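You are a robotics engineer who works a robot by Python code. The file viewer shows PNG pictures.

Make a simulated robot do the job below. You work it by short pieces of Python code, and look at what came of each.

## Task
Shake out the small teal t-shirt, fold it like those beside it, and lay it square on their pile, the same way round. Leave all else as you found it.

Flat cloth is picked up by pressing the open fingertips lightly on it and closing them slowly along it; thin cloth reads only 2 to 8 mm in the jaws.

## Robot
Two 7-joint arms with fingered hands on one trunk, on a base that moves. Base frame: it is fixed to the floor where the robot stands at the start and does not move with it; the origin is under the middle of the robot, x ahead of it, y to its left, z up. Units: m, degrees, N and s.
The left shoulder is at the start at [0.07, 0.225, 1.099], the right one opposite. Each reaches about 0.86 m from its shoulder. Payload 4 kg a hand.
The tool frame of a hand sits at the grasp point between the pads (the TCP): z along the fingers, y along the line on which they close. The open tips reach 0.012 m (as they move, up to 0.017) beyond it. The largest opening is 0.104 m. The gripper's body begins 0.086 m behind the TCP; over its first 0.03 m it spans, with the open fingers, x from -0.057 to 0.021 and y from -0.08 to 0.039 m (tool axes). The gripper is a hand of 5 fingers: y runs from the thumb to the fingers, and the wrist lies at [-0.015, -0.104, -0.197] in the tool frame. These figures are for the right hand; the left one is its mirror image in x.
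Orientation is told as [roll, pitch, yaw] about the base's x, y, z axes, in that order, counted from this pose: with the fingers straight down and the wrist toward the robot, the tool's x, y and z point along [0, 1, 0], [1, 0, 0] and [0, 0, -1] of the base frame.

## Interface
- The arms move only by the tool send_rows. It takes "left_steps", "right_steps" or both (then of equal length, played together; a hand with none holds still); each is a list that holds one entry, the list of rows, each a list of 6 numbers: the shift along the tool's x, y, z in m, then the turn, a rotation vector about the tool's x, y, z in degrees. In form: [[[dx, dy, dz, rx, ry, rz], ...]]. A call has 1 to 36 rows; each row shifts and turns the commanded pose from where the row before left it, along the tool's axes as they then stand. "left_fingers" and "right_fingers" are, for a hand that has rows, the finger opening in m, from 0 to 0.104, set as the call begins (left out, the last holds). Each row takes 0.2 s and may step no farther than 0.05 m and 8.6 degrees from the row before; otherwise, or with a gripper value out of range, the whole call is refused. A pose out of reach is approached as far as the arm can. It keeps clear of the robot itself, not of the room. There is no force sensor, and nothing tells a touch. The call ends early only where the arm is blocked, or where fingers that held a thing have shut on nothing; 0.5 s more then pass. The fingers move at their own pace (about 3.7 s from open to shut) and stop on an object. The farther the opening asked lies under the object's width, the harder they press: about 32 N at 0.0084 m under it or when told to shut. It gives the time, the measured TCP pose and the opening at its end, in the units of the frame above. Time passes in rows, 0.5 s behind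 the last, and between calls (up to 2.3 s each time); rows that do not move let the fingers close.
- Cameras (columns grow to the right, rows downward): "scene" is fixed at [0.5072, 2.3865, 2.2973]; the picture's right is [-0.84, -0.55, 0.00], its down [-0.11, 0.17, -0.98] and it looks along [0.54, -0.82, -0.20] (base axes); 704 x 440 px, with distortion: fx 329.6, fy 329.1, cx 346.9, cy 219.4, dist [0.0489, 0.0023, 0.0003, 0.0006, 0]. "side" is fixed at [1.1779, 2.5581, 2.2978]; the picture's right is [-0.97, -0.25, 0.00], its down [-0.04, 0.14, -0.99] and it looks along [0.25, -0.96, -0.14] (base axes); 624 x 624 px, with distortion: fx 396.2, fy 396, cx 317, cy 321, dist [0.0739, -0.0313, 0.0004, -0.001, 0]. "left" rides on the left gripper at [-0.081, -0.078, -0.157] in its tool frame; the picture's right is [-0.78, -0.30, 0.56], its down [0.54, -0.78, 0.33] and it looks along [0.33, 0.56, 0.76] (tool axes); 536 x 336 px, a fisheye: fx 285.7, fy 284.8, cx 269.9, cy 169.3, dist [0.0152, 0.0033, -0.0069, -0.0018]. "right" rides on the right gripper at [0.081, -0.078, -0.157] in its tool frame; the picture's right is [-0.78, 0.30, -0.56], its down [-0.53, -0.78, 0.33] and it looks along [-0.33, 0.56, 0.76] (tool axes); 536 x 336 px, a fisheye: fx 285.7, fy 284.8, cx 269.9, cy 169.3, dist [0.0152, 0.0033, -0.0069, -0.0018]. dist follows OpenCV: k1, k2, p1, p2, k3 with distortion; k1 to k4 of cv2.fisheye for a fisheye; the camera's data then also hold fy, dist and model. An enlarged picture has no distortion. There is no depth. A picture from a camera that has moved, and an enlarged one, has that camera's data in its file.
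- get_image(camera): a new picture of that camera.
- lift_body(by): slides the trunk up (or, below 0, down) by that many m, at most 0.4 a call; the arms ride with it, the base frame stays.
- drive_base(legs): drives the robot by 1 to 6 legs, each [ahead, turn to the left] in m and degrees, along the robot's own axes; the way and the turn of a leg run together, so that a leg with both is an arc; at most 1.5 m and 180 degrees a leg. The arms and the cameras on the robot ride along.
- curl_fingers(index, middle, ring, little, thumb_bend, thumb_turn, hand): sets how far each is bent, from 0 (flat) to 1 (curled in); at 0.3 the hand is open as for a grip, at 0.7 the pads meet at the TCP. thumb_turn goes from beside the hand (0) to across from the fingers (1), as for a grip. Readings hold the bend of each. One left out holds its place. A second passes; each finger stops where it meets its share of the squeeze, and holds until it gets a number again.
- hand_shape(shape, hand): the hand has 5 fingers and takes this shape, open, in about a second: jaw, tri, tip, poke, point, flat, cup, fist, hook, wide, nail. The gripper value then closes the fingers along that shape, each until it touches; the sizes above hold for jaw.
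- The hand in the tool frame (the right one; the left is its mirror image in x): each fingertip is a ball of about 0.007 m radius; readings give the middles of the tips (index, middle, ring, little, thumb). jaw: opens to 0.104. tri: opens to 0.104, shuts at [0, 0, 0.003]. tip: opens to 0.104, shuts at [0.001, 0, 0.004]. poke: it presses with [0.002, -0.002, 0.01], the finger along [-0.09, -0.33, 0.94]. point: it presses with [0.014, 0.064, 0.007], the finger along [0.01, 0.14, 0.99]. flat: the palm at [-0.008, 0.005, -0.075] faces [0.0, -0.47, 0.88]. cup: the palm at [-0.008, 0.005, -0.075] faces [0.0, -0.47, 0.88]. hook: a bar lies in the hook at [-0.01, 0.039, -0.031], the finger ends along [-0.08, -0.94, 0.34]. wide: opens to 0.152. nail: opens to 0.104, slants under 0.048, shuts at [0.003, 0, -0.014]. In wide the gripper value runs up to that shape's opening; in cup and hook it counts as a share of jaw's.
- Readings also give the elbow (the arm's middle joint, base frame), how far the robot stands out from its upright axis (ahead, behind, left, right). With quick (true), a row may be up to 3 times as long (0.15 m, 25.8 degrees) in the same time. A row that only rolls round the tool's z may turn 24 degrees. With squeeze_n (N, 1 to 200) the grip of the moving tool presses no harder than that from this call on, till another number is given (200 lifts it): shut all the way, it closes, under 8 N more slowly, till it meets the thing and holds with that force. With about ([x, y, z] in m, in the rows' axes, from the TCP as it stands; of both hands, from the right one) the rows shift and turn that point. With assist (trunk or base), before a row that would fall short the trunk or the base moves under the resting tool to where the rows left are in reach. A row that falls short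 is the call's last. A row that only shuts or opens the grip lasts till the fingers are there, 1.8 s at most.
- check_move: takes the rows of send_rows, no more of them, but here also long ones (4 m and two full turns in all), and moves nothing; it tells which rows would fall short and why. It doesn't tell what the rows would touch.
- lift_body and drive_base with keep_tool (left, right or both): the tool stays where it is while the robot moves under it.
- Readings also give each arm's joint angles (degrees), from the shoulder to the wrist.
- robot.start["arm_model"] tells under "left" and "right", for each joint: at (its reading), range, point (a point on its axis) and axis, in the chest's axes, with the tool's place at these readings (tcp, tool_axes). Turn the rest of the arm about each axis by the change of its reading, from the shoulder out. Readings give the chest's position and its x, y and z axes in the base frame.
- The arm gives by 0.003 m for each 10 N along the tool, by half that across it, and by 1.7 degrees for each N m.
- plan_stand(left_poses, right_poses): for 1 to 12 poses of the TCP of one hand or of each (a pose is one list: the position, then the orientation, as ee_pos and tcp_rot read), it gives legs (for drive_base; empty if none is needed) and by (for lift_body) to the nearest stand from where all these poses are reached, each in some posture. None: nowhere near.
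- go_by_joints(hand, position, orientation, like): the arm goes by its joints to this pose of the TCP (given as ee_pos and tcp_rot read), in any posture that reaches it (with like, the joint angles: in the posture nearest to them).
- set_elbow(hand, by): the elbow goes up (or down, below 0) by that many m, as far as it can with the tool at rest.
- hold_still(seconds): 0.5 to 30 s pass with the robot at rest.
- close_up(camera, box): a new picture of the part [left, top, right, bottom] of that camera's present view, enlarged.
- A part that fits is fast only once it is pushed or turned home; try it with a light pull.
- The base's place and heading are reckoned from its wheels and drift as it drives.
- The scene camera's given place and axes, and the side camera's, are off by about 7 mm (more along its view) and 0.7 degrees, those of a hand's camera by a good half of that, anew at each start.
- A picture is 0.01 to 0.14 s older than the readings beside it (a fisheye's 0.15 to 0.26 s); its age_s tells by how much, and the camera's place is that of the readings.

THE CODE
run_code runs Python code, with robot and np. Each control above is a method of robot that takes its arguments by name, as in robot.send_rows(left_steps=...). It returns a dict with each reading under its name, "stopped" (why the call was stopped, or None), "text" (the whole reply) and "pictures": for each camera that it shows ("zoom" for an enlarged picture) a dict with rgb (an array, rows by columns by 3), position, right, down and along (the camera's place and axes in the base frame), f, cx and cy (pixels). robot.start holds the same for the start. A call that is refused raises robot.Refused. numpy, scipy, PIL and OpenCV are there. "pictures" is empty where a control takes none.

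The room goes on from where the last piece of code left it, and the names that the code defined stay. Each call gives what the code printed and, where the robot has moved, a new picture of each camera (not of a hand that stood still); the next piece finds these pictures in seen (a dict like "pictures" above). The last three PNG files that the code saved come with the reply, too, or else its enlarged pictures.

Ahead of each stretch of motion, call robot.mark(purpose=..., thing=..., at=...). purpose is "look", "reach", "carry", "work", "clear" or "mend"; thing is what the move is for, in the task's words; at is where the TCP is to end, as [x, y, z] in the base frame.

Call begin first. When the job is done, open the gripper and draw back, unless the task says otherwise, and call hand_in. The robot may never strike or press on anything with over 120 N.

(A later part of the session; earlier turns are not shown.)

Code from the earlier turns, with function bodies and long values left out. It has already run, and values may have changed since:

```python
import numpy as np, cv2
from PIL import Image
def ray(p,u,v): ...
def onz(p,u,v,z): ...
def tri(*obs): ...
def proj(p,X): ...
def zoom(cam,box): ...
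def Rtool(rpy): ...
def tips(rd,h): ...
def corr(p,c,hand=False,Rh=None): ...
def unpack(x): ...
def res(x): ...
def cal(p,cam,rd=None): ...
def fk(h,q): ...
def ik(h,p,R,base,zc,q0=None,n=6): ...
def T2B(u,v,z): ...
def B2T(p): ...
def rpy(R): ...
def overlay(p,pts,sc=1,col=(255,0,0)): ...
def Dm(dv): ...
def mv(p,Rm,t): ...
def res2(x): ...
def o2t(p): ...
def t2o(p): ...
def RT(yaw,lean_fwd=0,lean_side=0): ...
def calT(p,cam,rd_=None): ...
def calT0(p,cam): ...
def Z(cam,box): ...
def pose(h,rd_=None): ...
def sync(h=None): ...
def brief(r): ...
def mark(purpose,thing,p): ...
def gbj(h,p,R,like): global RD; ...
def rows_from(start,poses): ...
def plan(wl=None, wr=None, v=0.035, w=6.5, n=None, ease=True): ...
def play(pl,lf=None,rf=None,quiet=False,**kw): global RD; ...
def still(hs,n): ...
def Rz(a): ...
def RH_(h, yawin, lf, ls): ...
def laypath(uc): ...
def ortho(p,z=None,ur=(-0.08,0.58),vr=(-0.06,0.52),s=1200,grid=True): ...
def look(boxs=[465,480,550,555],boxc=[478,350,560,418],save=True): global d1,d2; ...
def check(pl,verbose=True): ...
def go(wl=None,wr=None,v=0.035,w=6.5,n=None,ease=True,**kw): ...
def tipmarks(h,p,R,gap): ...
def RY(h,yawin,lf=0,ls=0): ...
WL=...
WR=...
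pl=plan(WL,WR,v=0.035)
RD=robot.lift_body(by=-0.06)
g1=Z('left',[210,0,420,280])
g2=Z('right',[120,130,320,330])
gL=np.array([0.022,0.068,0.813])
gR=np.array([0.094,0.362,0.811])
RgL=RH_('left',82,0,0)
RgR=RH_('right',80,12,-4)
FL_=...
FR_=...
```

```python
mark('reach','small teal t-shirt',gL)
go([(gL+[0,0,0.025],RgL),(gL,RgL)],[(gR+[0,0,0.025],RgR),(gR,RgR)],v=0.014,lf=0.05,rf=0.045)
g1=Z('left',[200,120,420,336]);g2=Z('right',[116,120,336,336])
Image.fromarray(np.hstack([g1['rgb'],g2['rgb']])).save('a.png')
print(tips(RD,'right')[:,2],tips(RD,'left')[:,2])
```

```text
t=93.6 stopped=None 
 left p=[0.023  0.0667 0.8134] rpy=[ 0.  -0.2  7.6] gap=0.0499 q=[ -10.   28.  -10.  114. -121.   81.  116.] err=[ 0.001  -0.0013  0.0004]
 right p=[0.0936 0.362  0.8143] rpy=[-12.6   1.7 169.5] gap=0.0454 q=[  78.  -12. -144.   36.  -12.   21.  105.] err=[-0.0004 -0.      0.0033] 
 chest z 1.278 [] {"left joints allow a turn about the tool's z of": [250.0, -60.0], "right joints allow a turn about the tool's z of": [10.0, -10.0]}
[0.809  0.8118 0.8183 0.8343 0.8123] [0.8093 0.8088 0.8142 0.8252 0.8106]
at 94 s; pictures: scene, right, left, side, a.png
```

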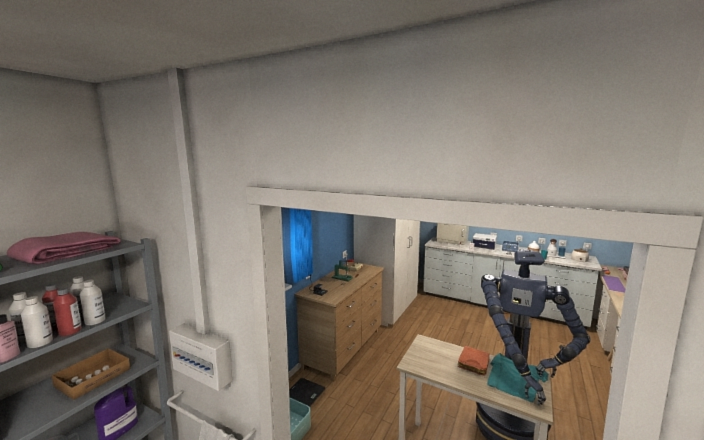

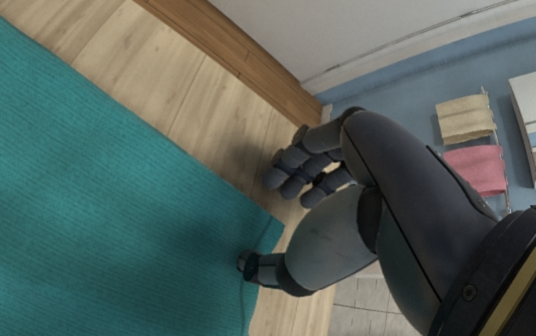

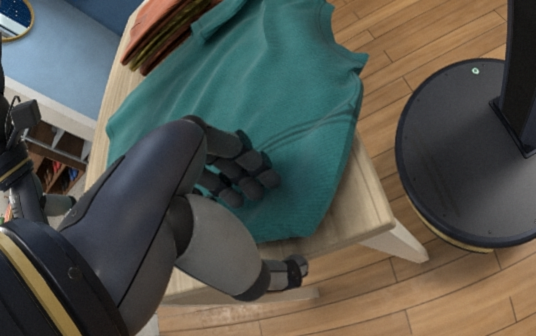

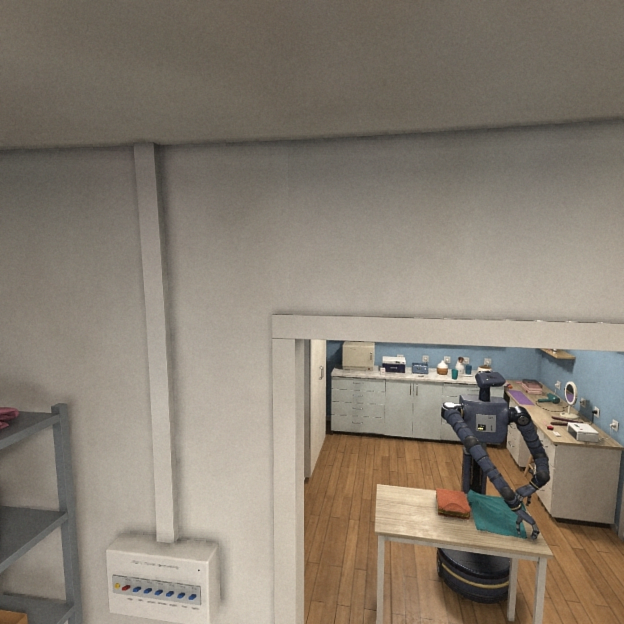

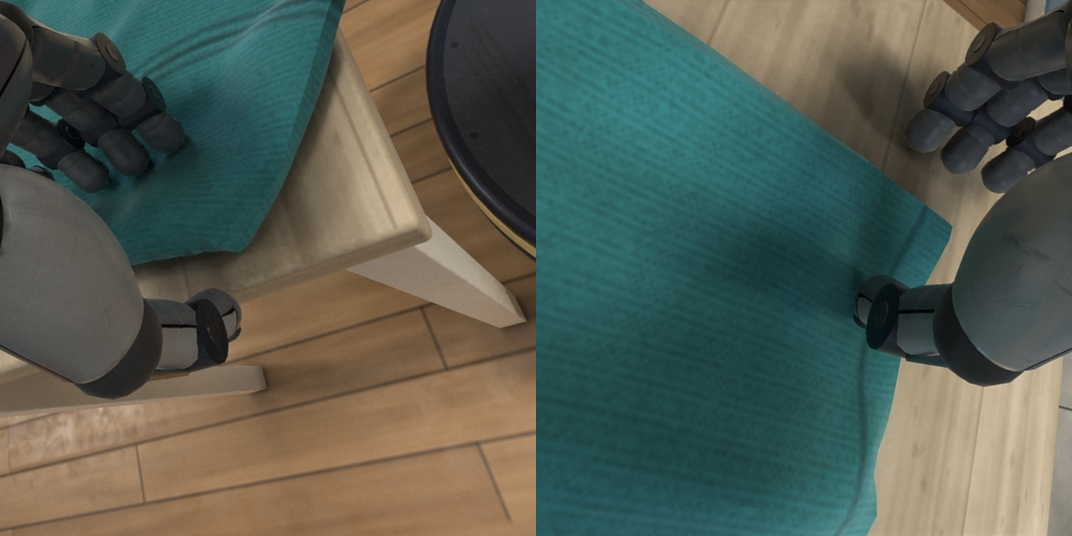

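```python
play(still(['left','right'],2),lf=0.0,rf=0.0)
print(RD['left_fingertips'],RD['right_fingertips'])
g1=Z('left',[200,120,420,336]);g2=Z('right',[116,120,336,336])
Image.fromarray(np.hstack([g1['rgb'],g2['rgb']])).save('c.png');look()
```

```text
t=96.9 stopped=None 
 left p=[0.0227 0.0666 0.8142] rpy=[ 0.  -0.1  7.6] gap=0.0000 q=[ -10.   28.  -10.  114. -121.   81.  116.] err=[ 0.0007 -0.0014  0.0012]
 right p=[0.094  0.3622 0.8152] rpy=[-12.7   1.7 169.4] gap=0.0000 q=[  78.  -12. -144.   37.  -12.   20.  105.] err=[-0.      0.0002  0.0042] 
 chest z 1.2779 [] {"left joints allow a turn about the tool's z of": [250.0, -60.0], "right joints allow a turn about the tool's z of": [10.0, -10.0]}
[[-0.0072, 0.0057, 0.0049], [0.0097, 0.0037, 0.003], [0.0274, -0.0007, 0.0003], [0.0423, 0.0019, -0.0115], [-0.0009, -0.0099, 0.0031]] [[0.0068, 0.0072, 0.0043], [-0.0129, 0.0027, 0.0062], [-0.0277, -0.0013, -0.0001], [-0.0436, 0.0023, -0.0131], [0.0005, -0.0023, 0.0035]]
at 97 s; pictures: scene, right, left, side, c.png, a.png, b.png
```

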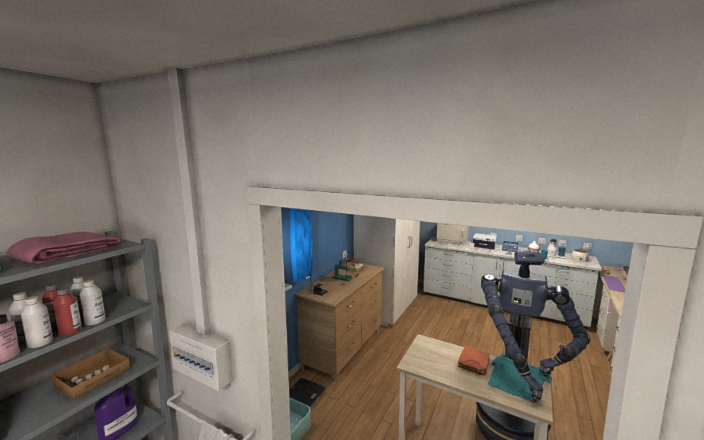

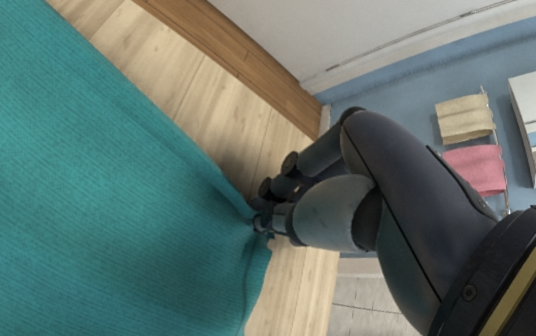

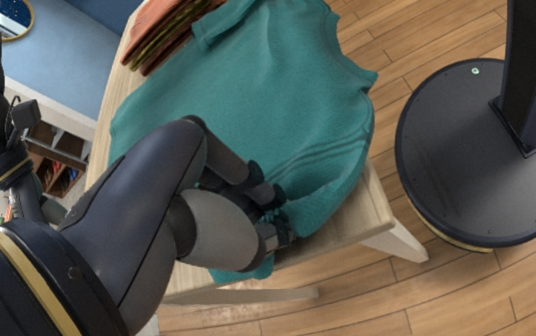

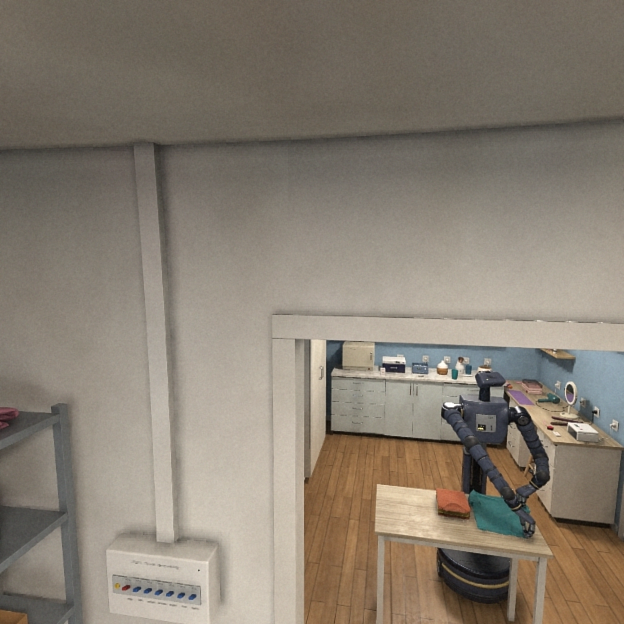

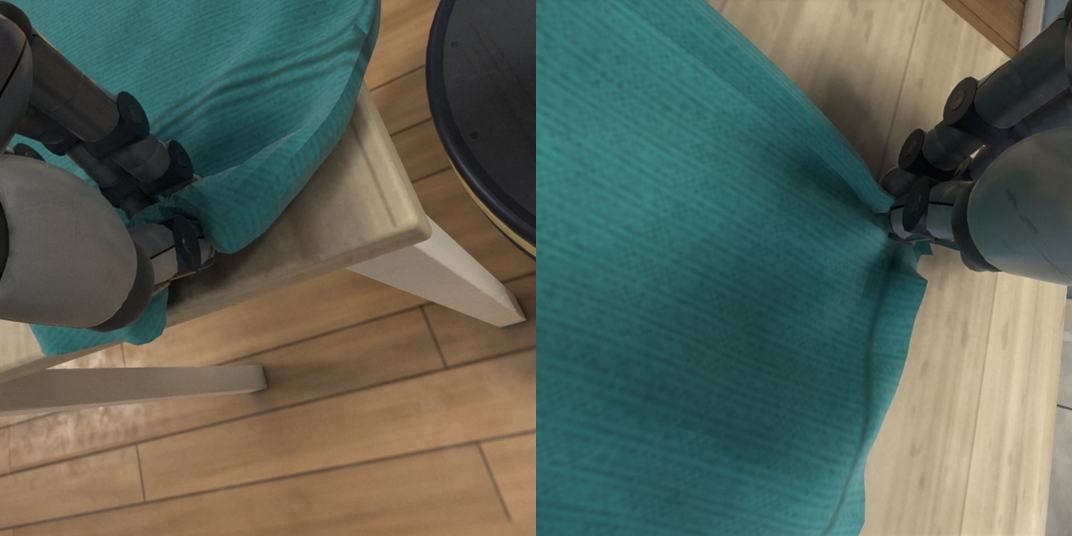

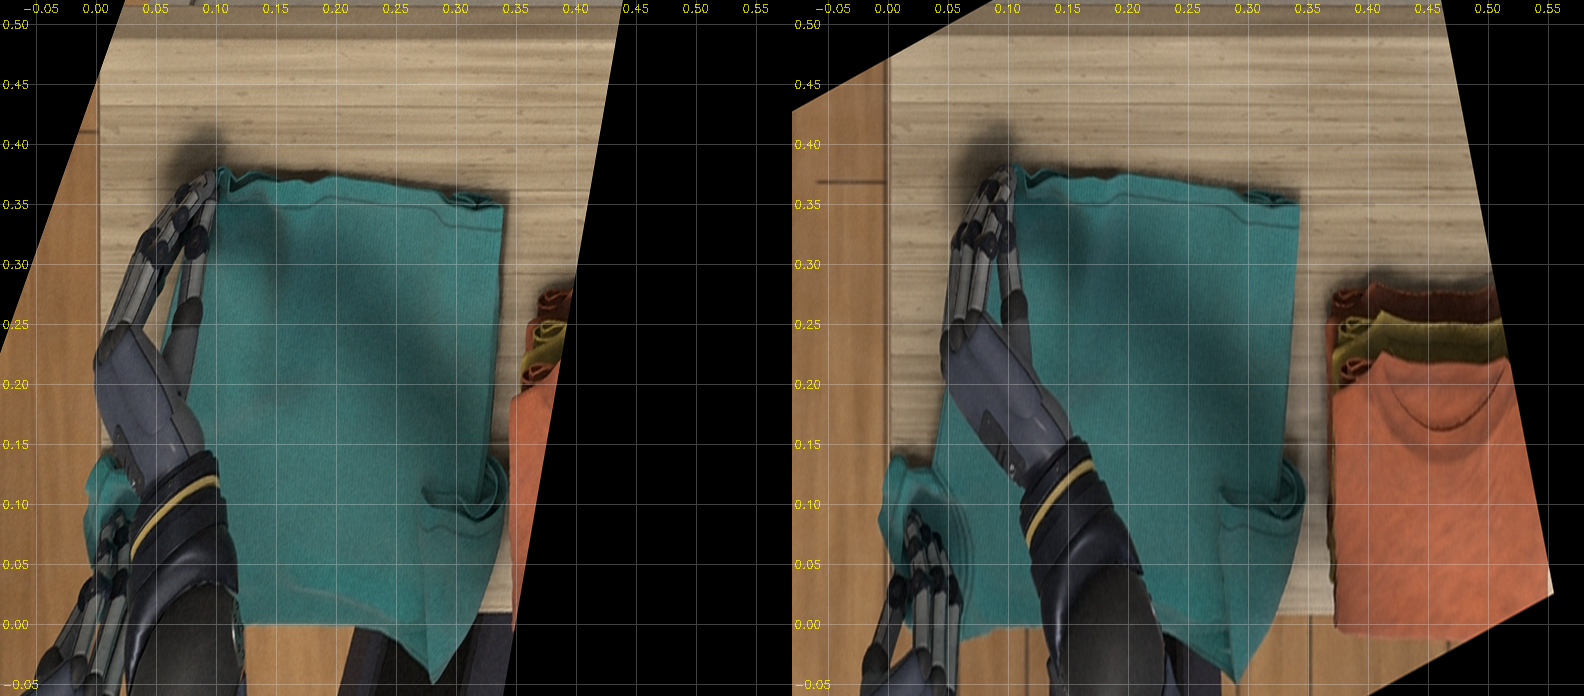

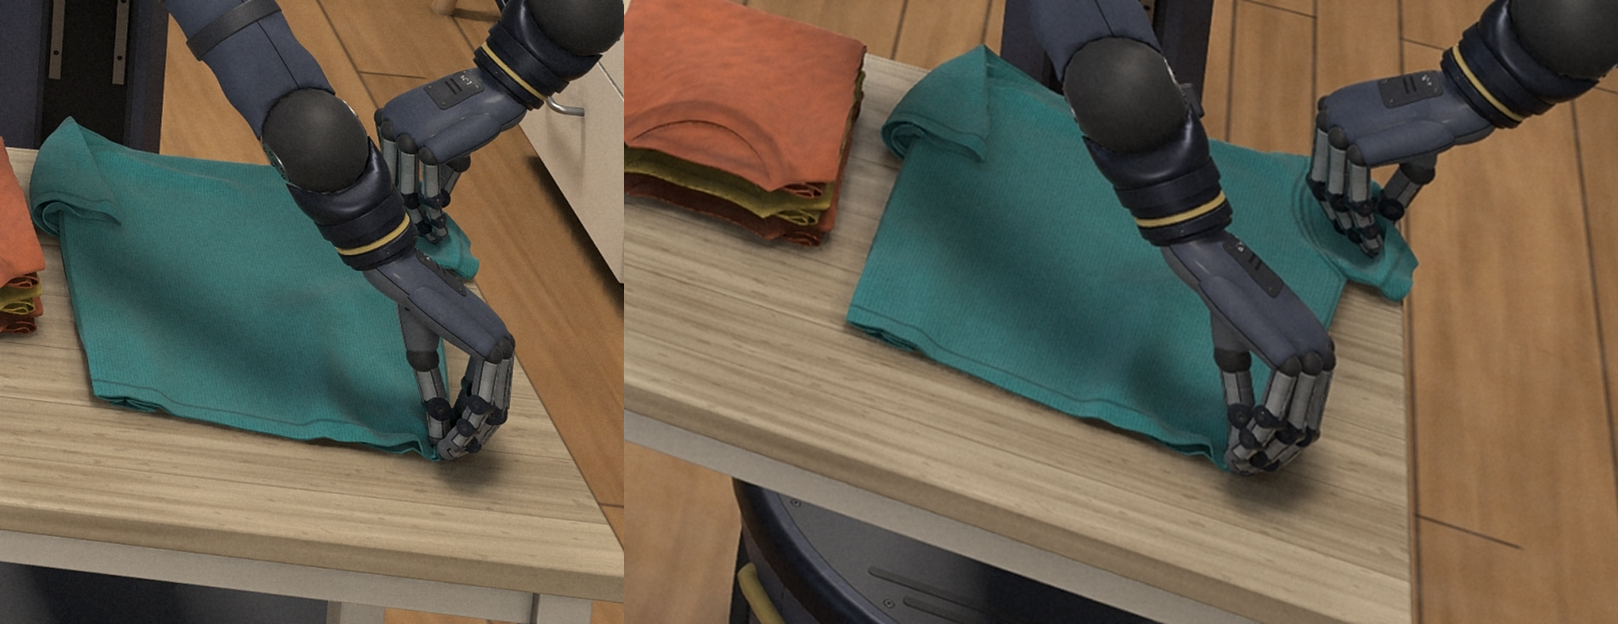

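```python
mark('work','small teal t-shirt',[0.165,0.052,0.83])
FL_=[([0.038,0.066,0.85],RH_('left',82,0,-5)),([0.09,0.06,0.872],RH_('left',82,0,-17)),([0.14,0.055,0.858],RH_('left',82,0,-28)),([0.165,0.052,0.832],RH_('left',82,0,-38))]
FR_=[([0.104,0.361,0.836],RH_('right',80,12,4)),([0.134,0.358,0.85],RH_('right',80,12,16)),([0.16,0.356,0.841],RH_('right',80,12,28)),([0.174,0.355,0.827],RH_('right',80,12,38))]
go(FL_,FR_,v=0.016,w=4)
g1=Z('left',[150,50,450,336]);g2=Z('right',[60,60,336,336])
Image.fromarray(np.hstack([g1['rgb'],g2['rgb']])).save('c.png');look()
```

```text
t=100.4 stopped=None 
 left p=[0.1652 0.0512 0.831 ] rpy=[ 5.9 37.6  9.6] gap=0.0000 q=[  21.   11.  -62.  109. -160.  107.  162.] err=[ 0.0002 -0.0008 -0.001 ]
 right p=[0.1739 0.3549 0.8269] rpy=[ -7.3 -38.6 176.9] gap=0.0000 q=[ 55.   6. -86.  19. -12.  60.  54.] err=[-0.0001 -0.0001 -0.0001] 
 chest z 1.2781 [] {"left joints allow a turn about the tool's z of": [130.0, 0.0], "right joints allow a turn about the tool's z of": [210.0, 0.0]}
at 101 s; pictures: scene, right, left, side, c.png, a.png, b.png
```

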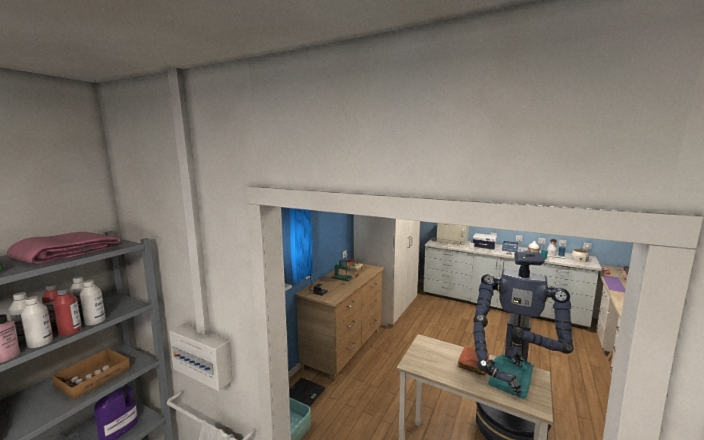

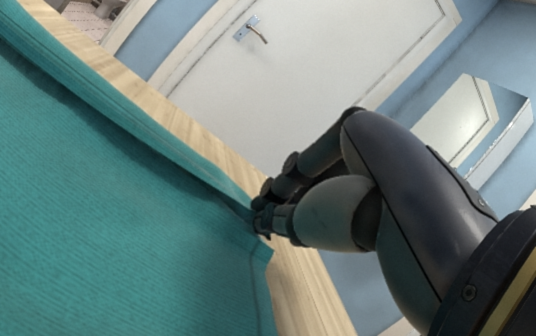

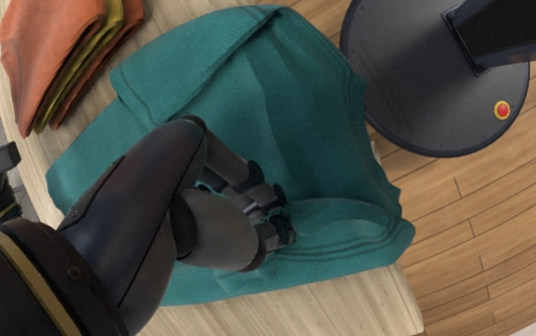

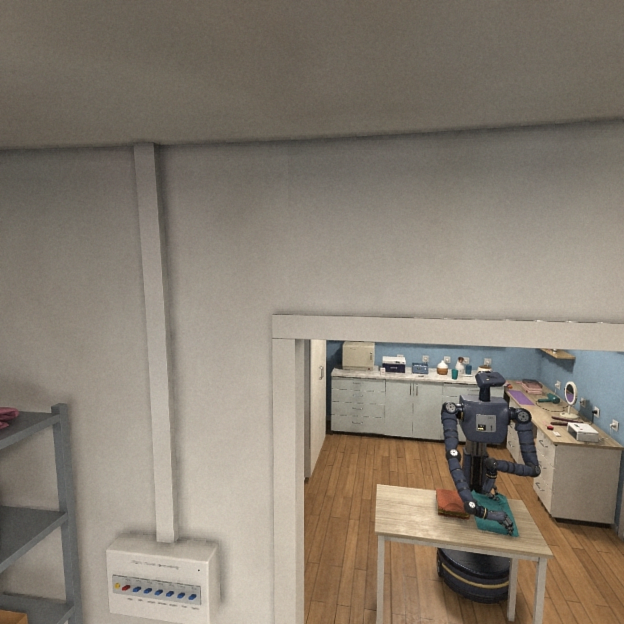

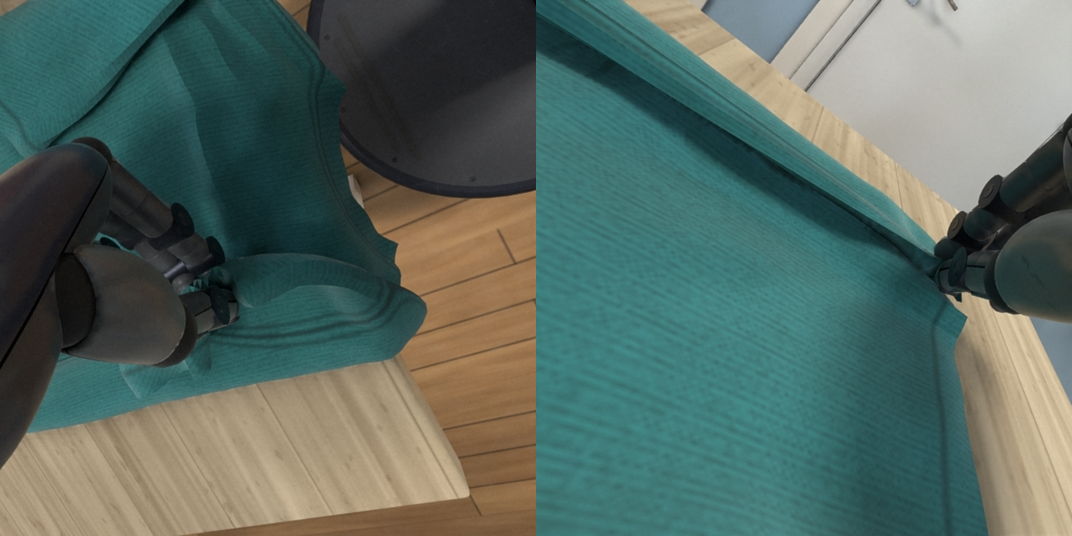

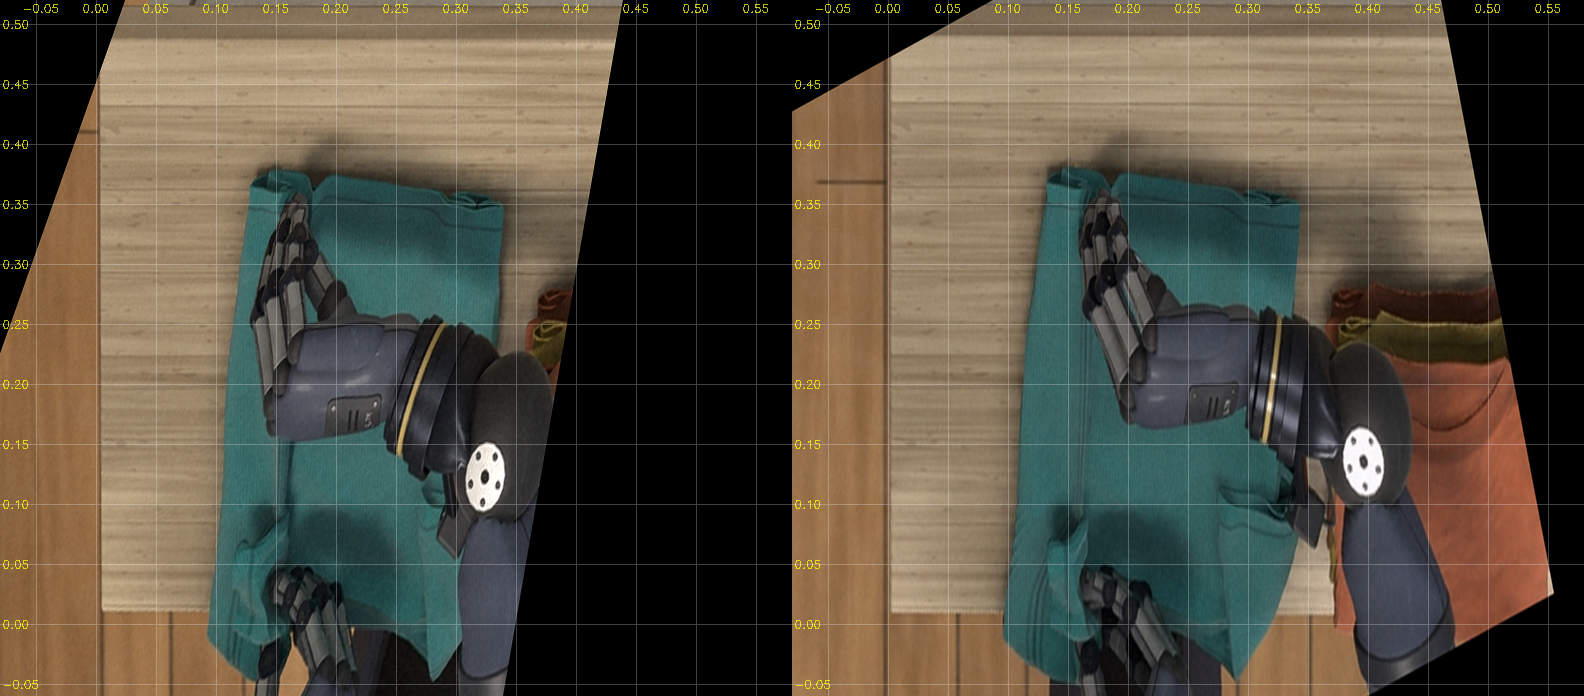

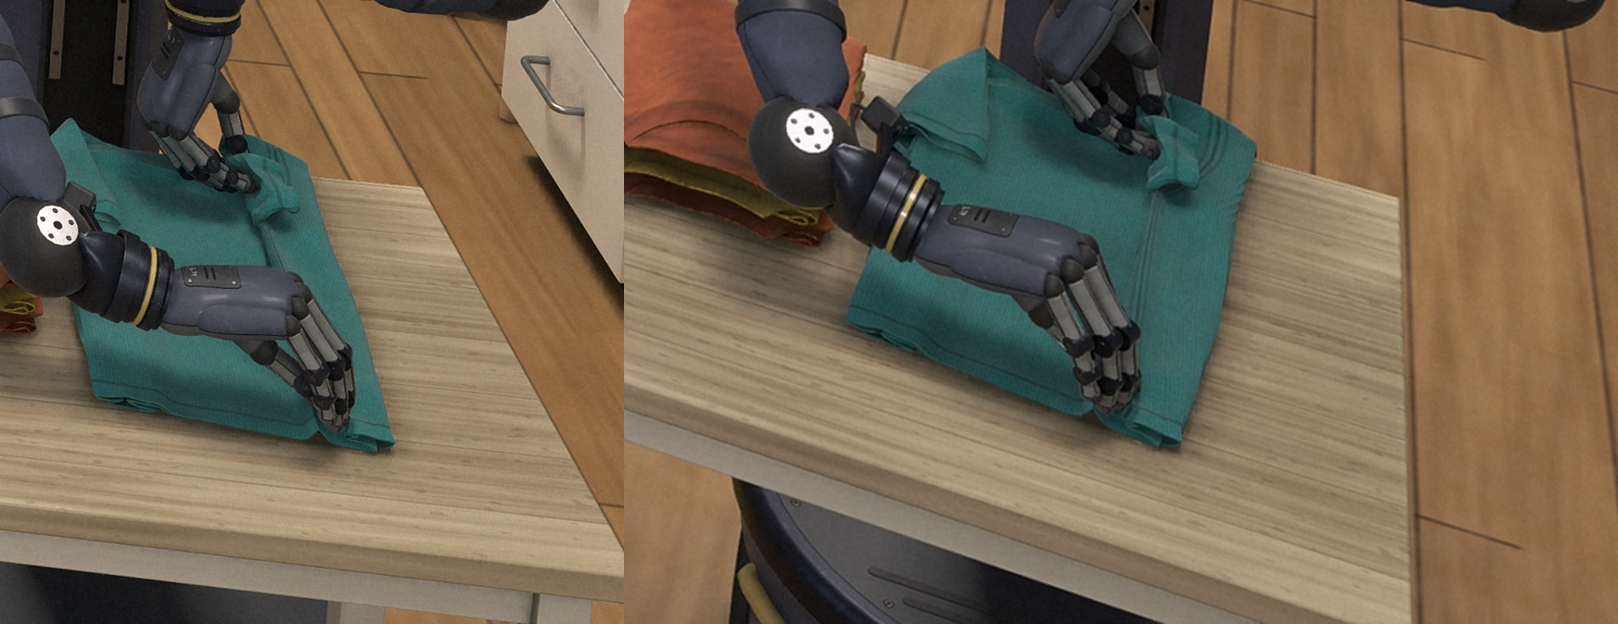

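```python
go([([0.176,0.051,0.826],RH_('left',82,0,-38))],[([0.182,0.354,0.823],RH_('right',80,12,34))],v=0.008,quiet=True)
mark('clear','small teal t-shirt',[0.23,0.05,0.90])
play(still(['left','right'],1),lf=0.025,rf=0.02,quiet=True)
go([([0.205,0.049,0.829],RH_('left',82,0,-36)),([0.228,0.048,0.845],RH_('left',75,0,-28)),([0.24,0.06,0.90],RH_('left',55,0,-10))],
   [([0.20,0.353,0.826],RH_('right',80,12,30)),([0.222,0.351,0.845],RH_('right',80,12,20)),([0.29,0.345,0.90],RH_('right',80,12,3))],v=0.022,rf=0.045,lf=0.045)
look()
```

```text
check 9 left hand would fall short: row 5, 6, 7, 8 (row 5: joint 5, 7 at its end (1 is at the shoulder); short by 0.004 m and 2.0 degrees; another posture of the arm reaches the last pose; with assist the robot looks for a place from which the rows are in reach)
Traceback (most recent call last):
  File "code54", line 5, in <module>
    go([([0.205,0.049,0.829],RH_('left',82,0,-36)),([0.228,0.048,0.845],RH_('left',75,0,-28)),([0.24,0.06,0.90],RH_('left',55,0,-10))],
    ~~^^^^^^^^^^^^^^^^^^^^^^^^^^^^^^^^^^^^^^^^^^^^^^^^^^^^^^^^^^^^^^^^^^^^^^^^^^^^^^^^^^^^^^^^^^^^^^^^^^^^^^^^^^^^^^^^^^^^^^^^^^^^^^^^^
  File "code42", line 11, in go
    if not check(pl,False): raise RuntimeError('not in reach; nothing moved')
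                            ^^^^^^^^^^^^^^^^^^^^^^^^^^^^^^^^^^^^^^^^^^^^^^^^^
RuntimeError: not in reach; nothing moved
at 106 s; pictures: scene, right, left, side
```

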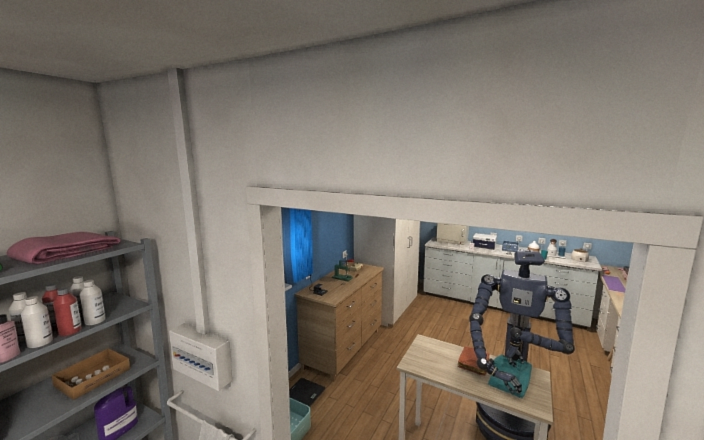

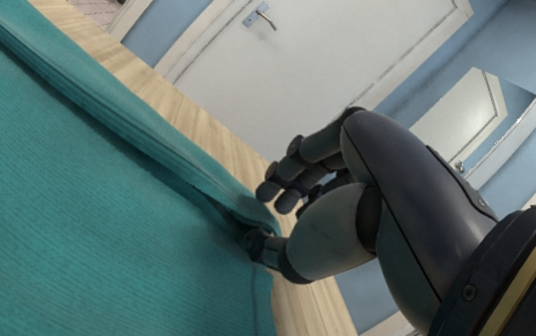

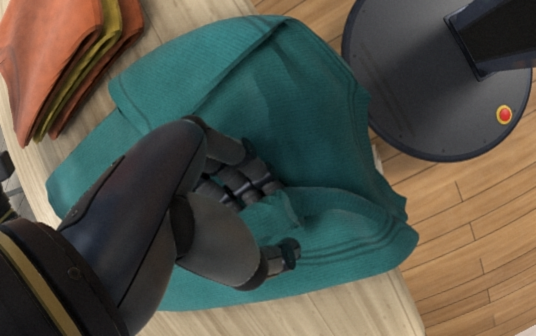

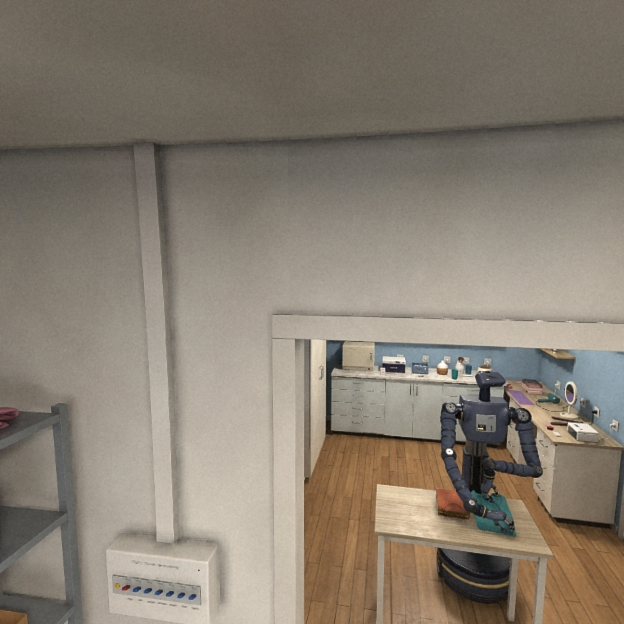

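```python
go([([0.203,0.049,0.829],RH_('left',88,0,-34)),([0.225,0.048,0.848],RH_('left',92,0,-26)),([0.225,0.07,0.94],RH_('left',92,0,-10))],
   [([0.20,0.353,0.826],RH_('right',80,12,30)),([0.222,0.351,0.848],RH_('right',80,12,20)),([0.31,0.345,0.92],RH_('right',80,12,0))],v=0.022,rf=0.04)
look()
```

```text
t=108.4 stopped=None 
 left p=[0.2251 0.0693 0.9396] rpy=[-0.5  9.8 -2.4] gap=0.0265 q=[  28.   13.  -51.  119. -132.   98.  158.] err=[ 0.0001 -0.0007 -0.0004]
 right p=[0.3102 0.3449 0.9203] rpy=[-12.1  -1.8 170. ] gap=0.0391 q=[  96.   30. -131.   80.  -34.   20.  104.] err=[ 0.0002 -0.0001  0.0003] 
 chest z 1.2786 [] {"left joints allow a turn about the tool's z of": [360.0, -30.0], "right joints allow a turn about the tool's z of": [200.0, -350.0]}
at 108 s; pictures: scene, right, left, side, a.png, b.png
```

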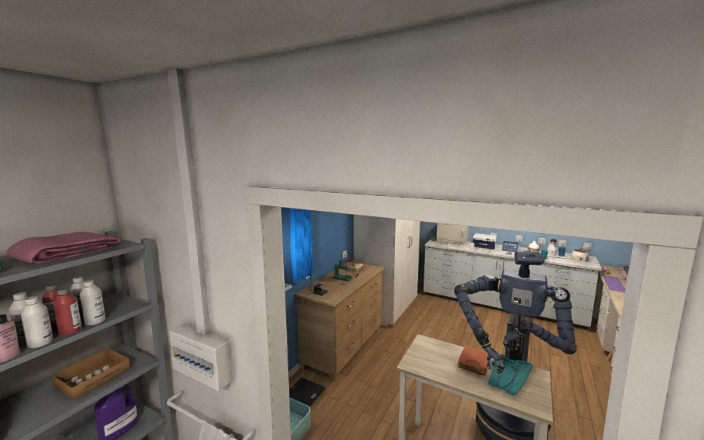

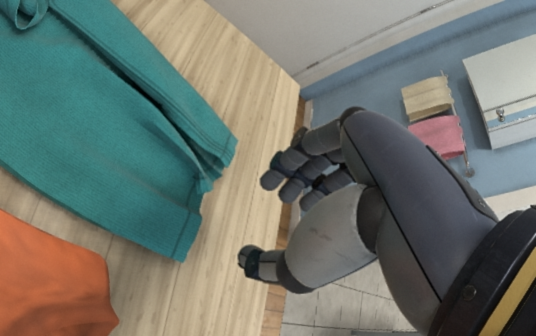

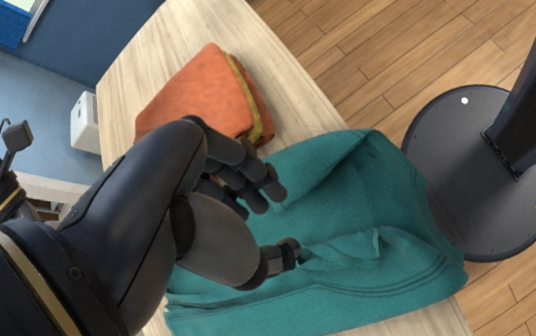

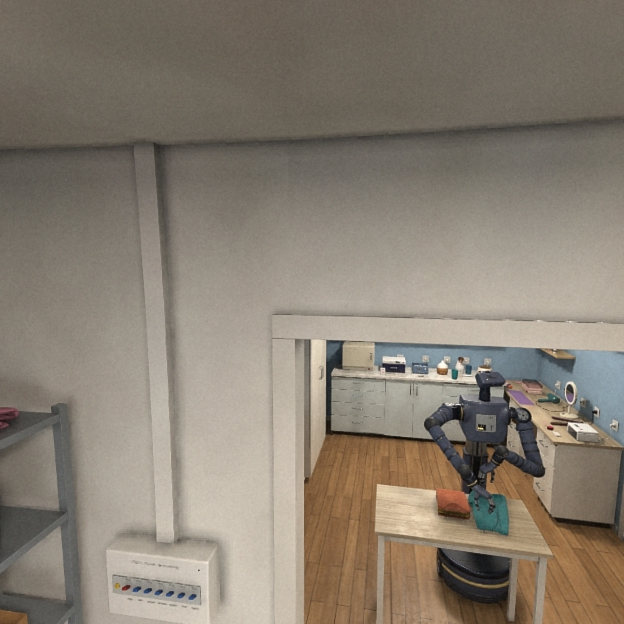

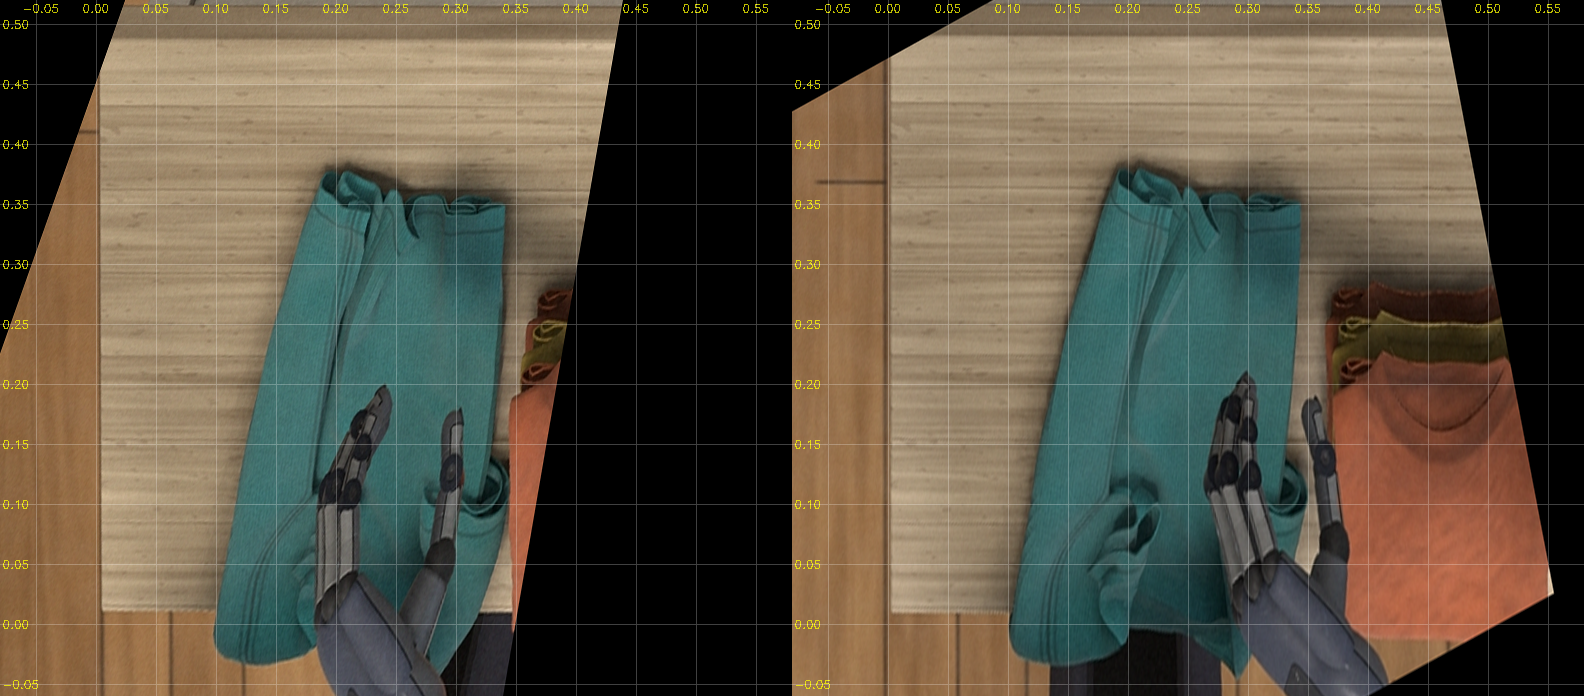

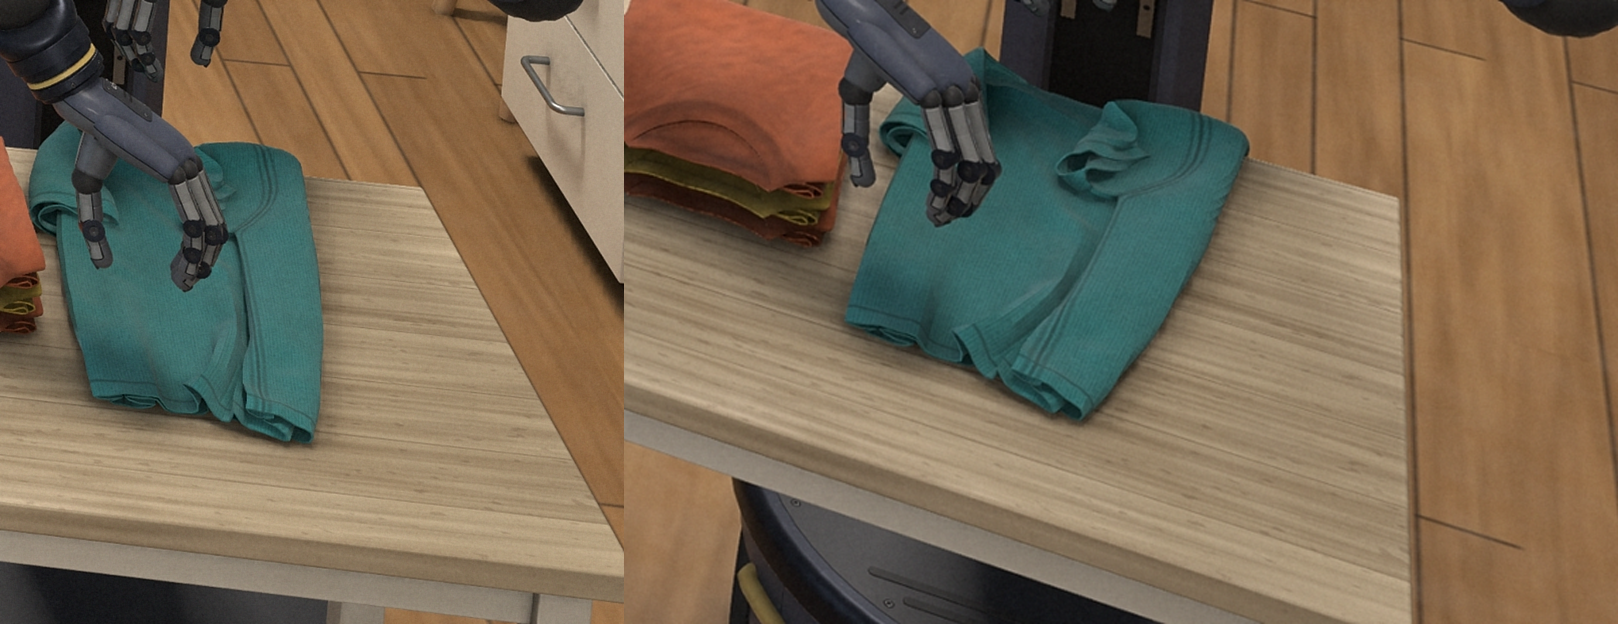

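```python
g1=Z('left',[230,110,480,336]);g2=Z('right',[0,60,260,290])
f5=Z('side',[474,512,512,540]);f6=Z('scene',[487,374,525,398])
Image.fromarray(np.hstack([g1['rgb'],g2['rgb']])).save('a.png')
Image.fromarray(np.hstack([f5['rgb'][90:532],f6['rgb']])).save('b.png')
SR=calT(seen['right'],'right');SL=calT(seen['left'],'left')
Image.fromarray(np.hstack([ortho(SR,z=0.812,ur=(0.05,0.45),vr=(-0.06,0.42),s=1500),ortho(SL,z=0.812,ur=(0.05,0.45),vr=(-0.06,0.42),s=1500)])).save('c.png')
```

```text
at 108 s; pictures: a.png, b.png, c.png
```

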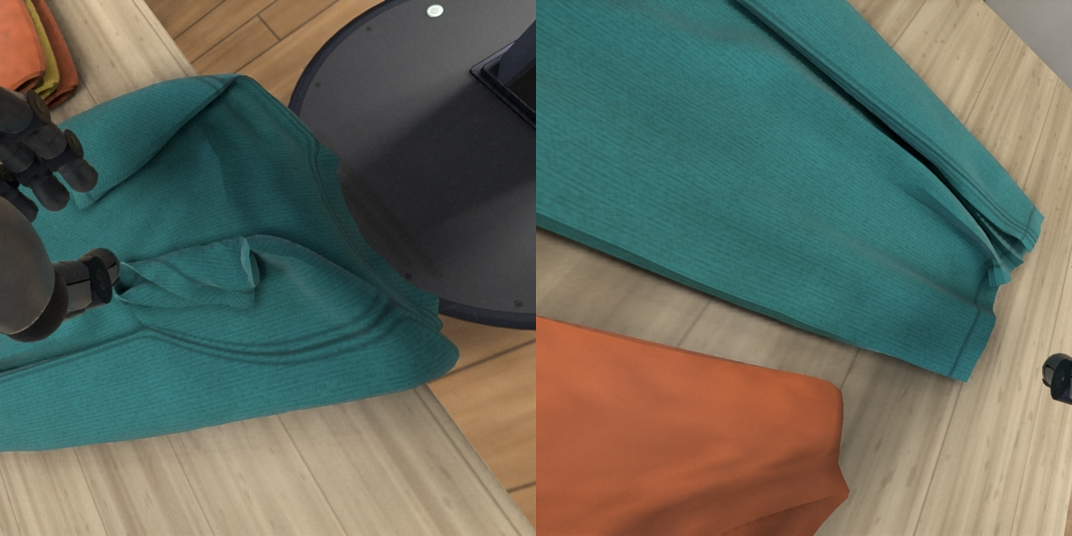

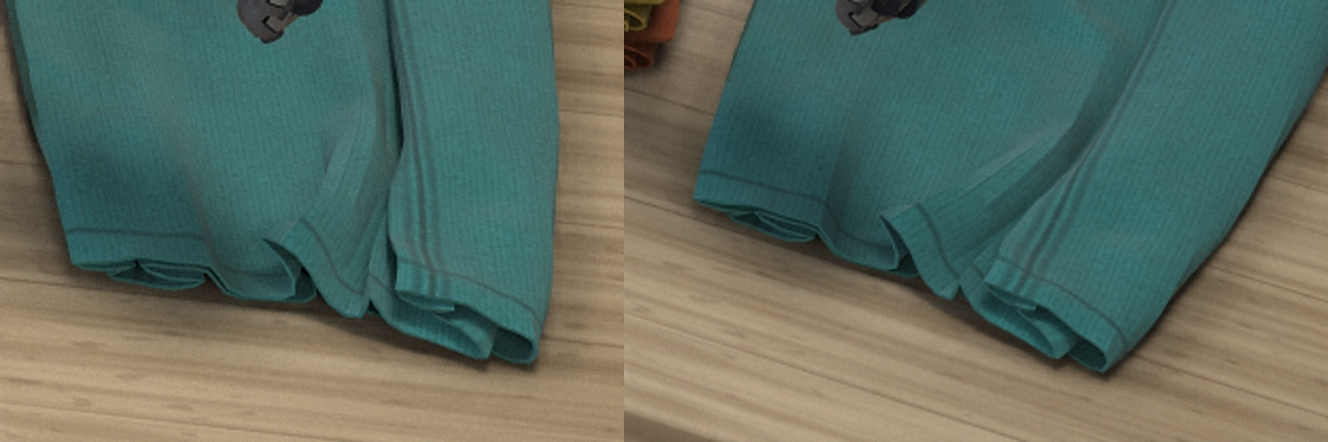

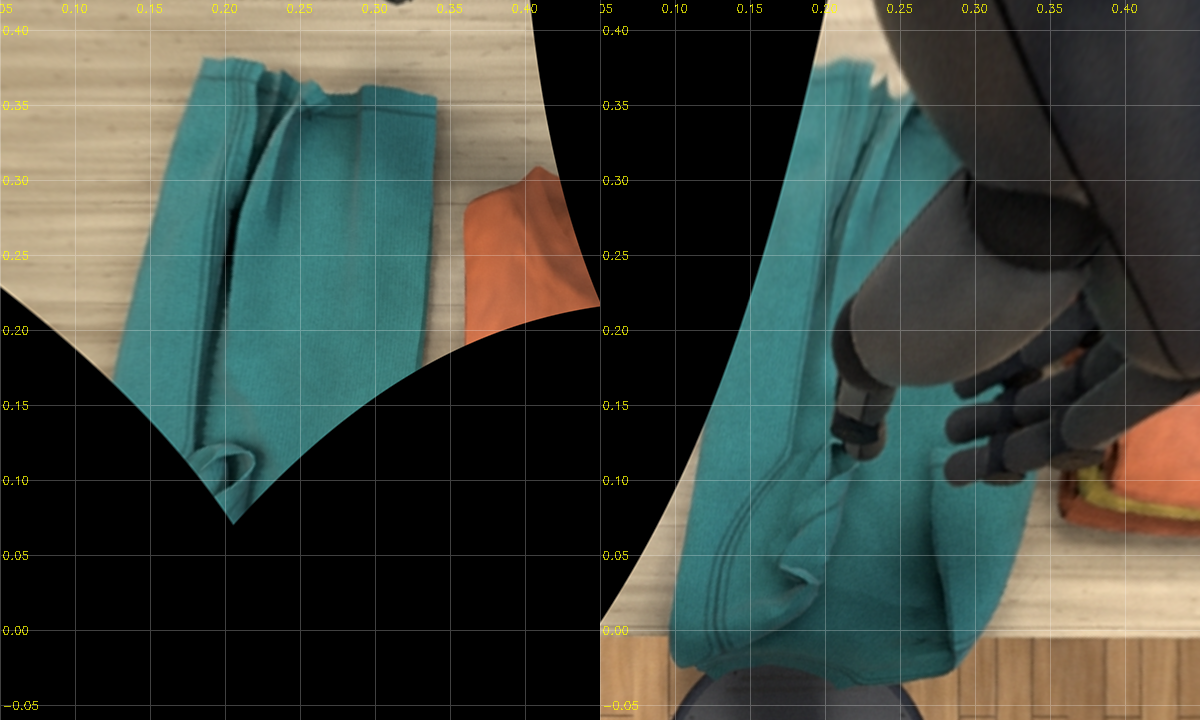

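```python
gR=np.array([0.335,0.338,0.8145]);RgR=RH_('right',84,8,14)
mark('reach','small teal t-shirt',gR)
go(wr=[(gR+[0,0,0.04],RgR),(gR,RgR)],v=0.016,rf=0.032)
g2=Z('right',[116,120,336,336])
Image.fromarray(g2['rgb']).save('a.png');f5=Z('side',[468,505,508,540]);Image.fromarray(f5['rgb']).save('b.png')
```

```text
t=110.7 stopped=None 
 left p=[0.2253 0.0686 0.9396] rpy=[-0.4  9.8 -2.4] gap=0.0265 q=[  28.   13.  -51.  119. -132.   98.  158.] err=[ 0.0003 -0.0014 -0.0004]
 right p=[0.336  0.3383 0.8182] rpy=[ -6.9 -14.4 175.7] gap=0.0329 q=[  66.   31. -105.   53.  -23.   43.   71.] err=[0.001  0.0003 0.0037] 
 chest z 1.2787 [] {"right joints allow a turn about the tool's z of": [230.0, -40.0]}
at 111 s; pictures: scene, right, side, a.png, b.png
```

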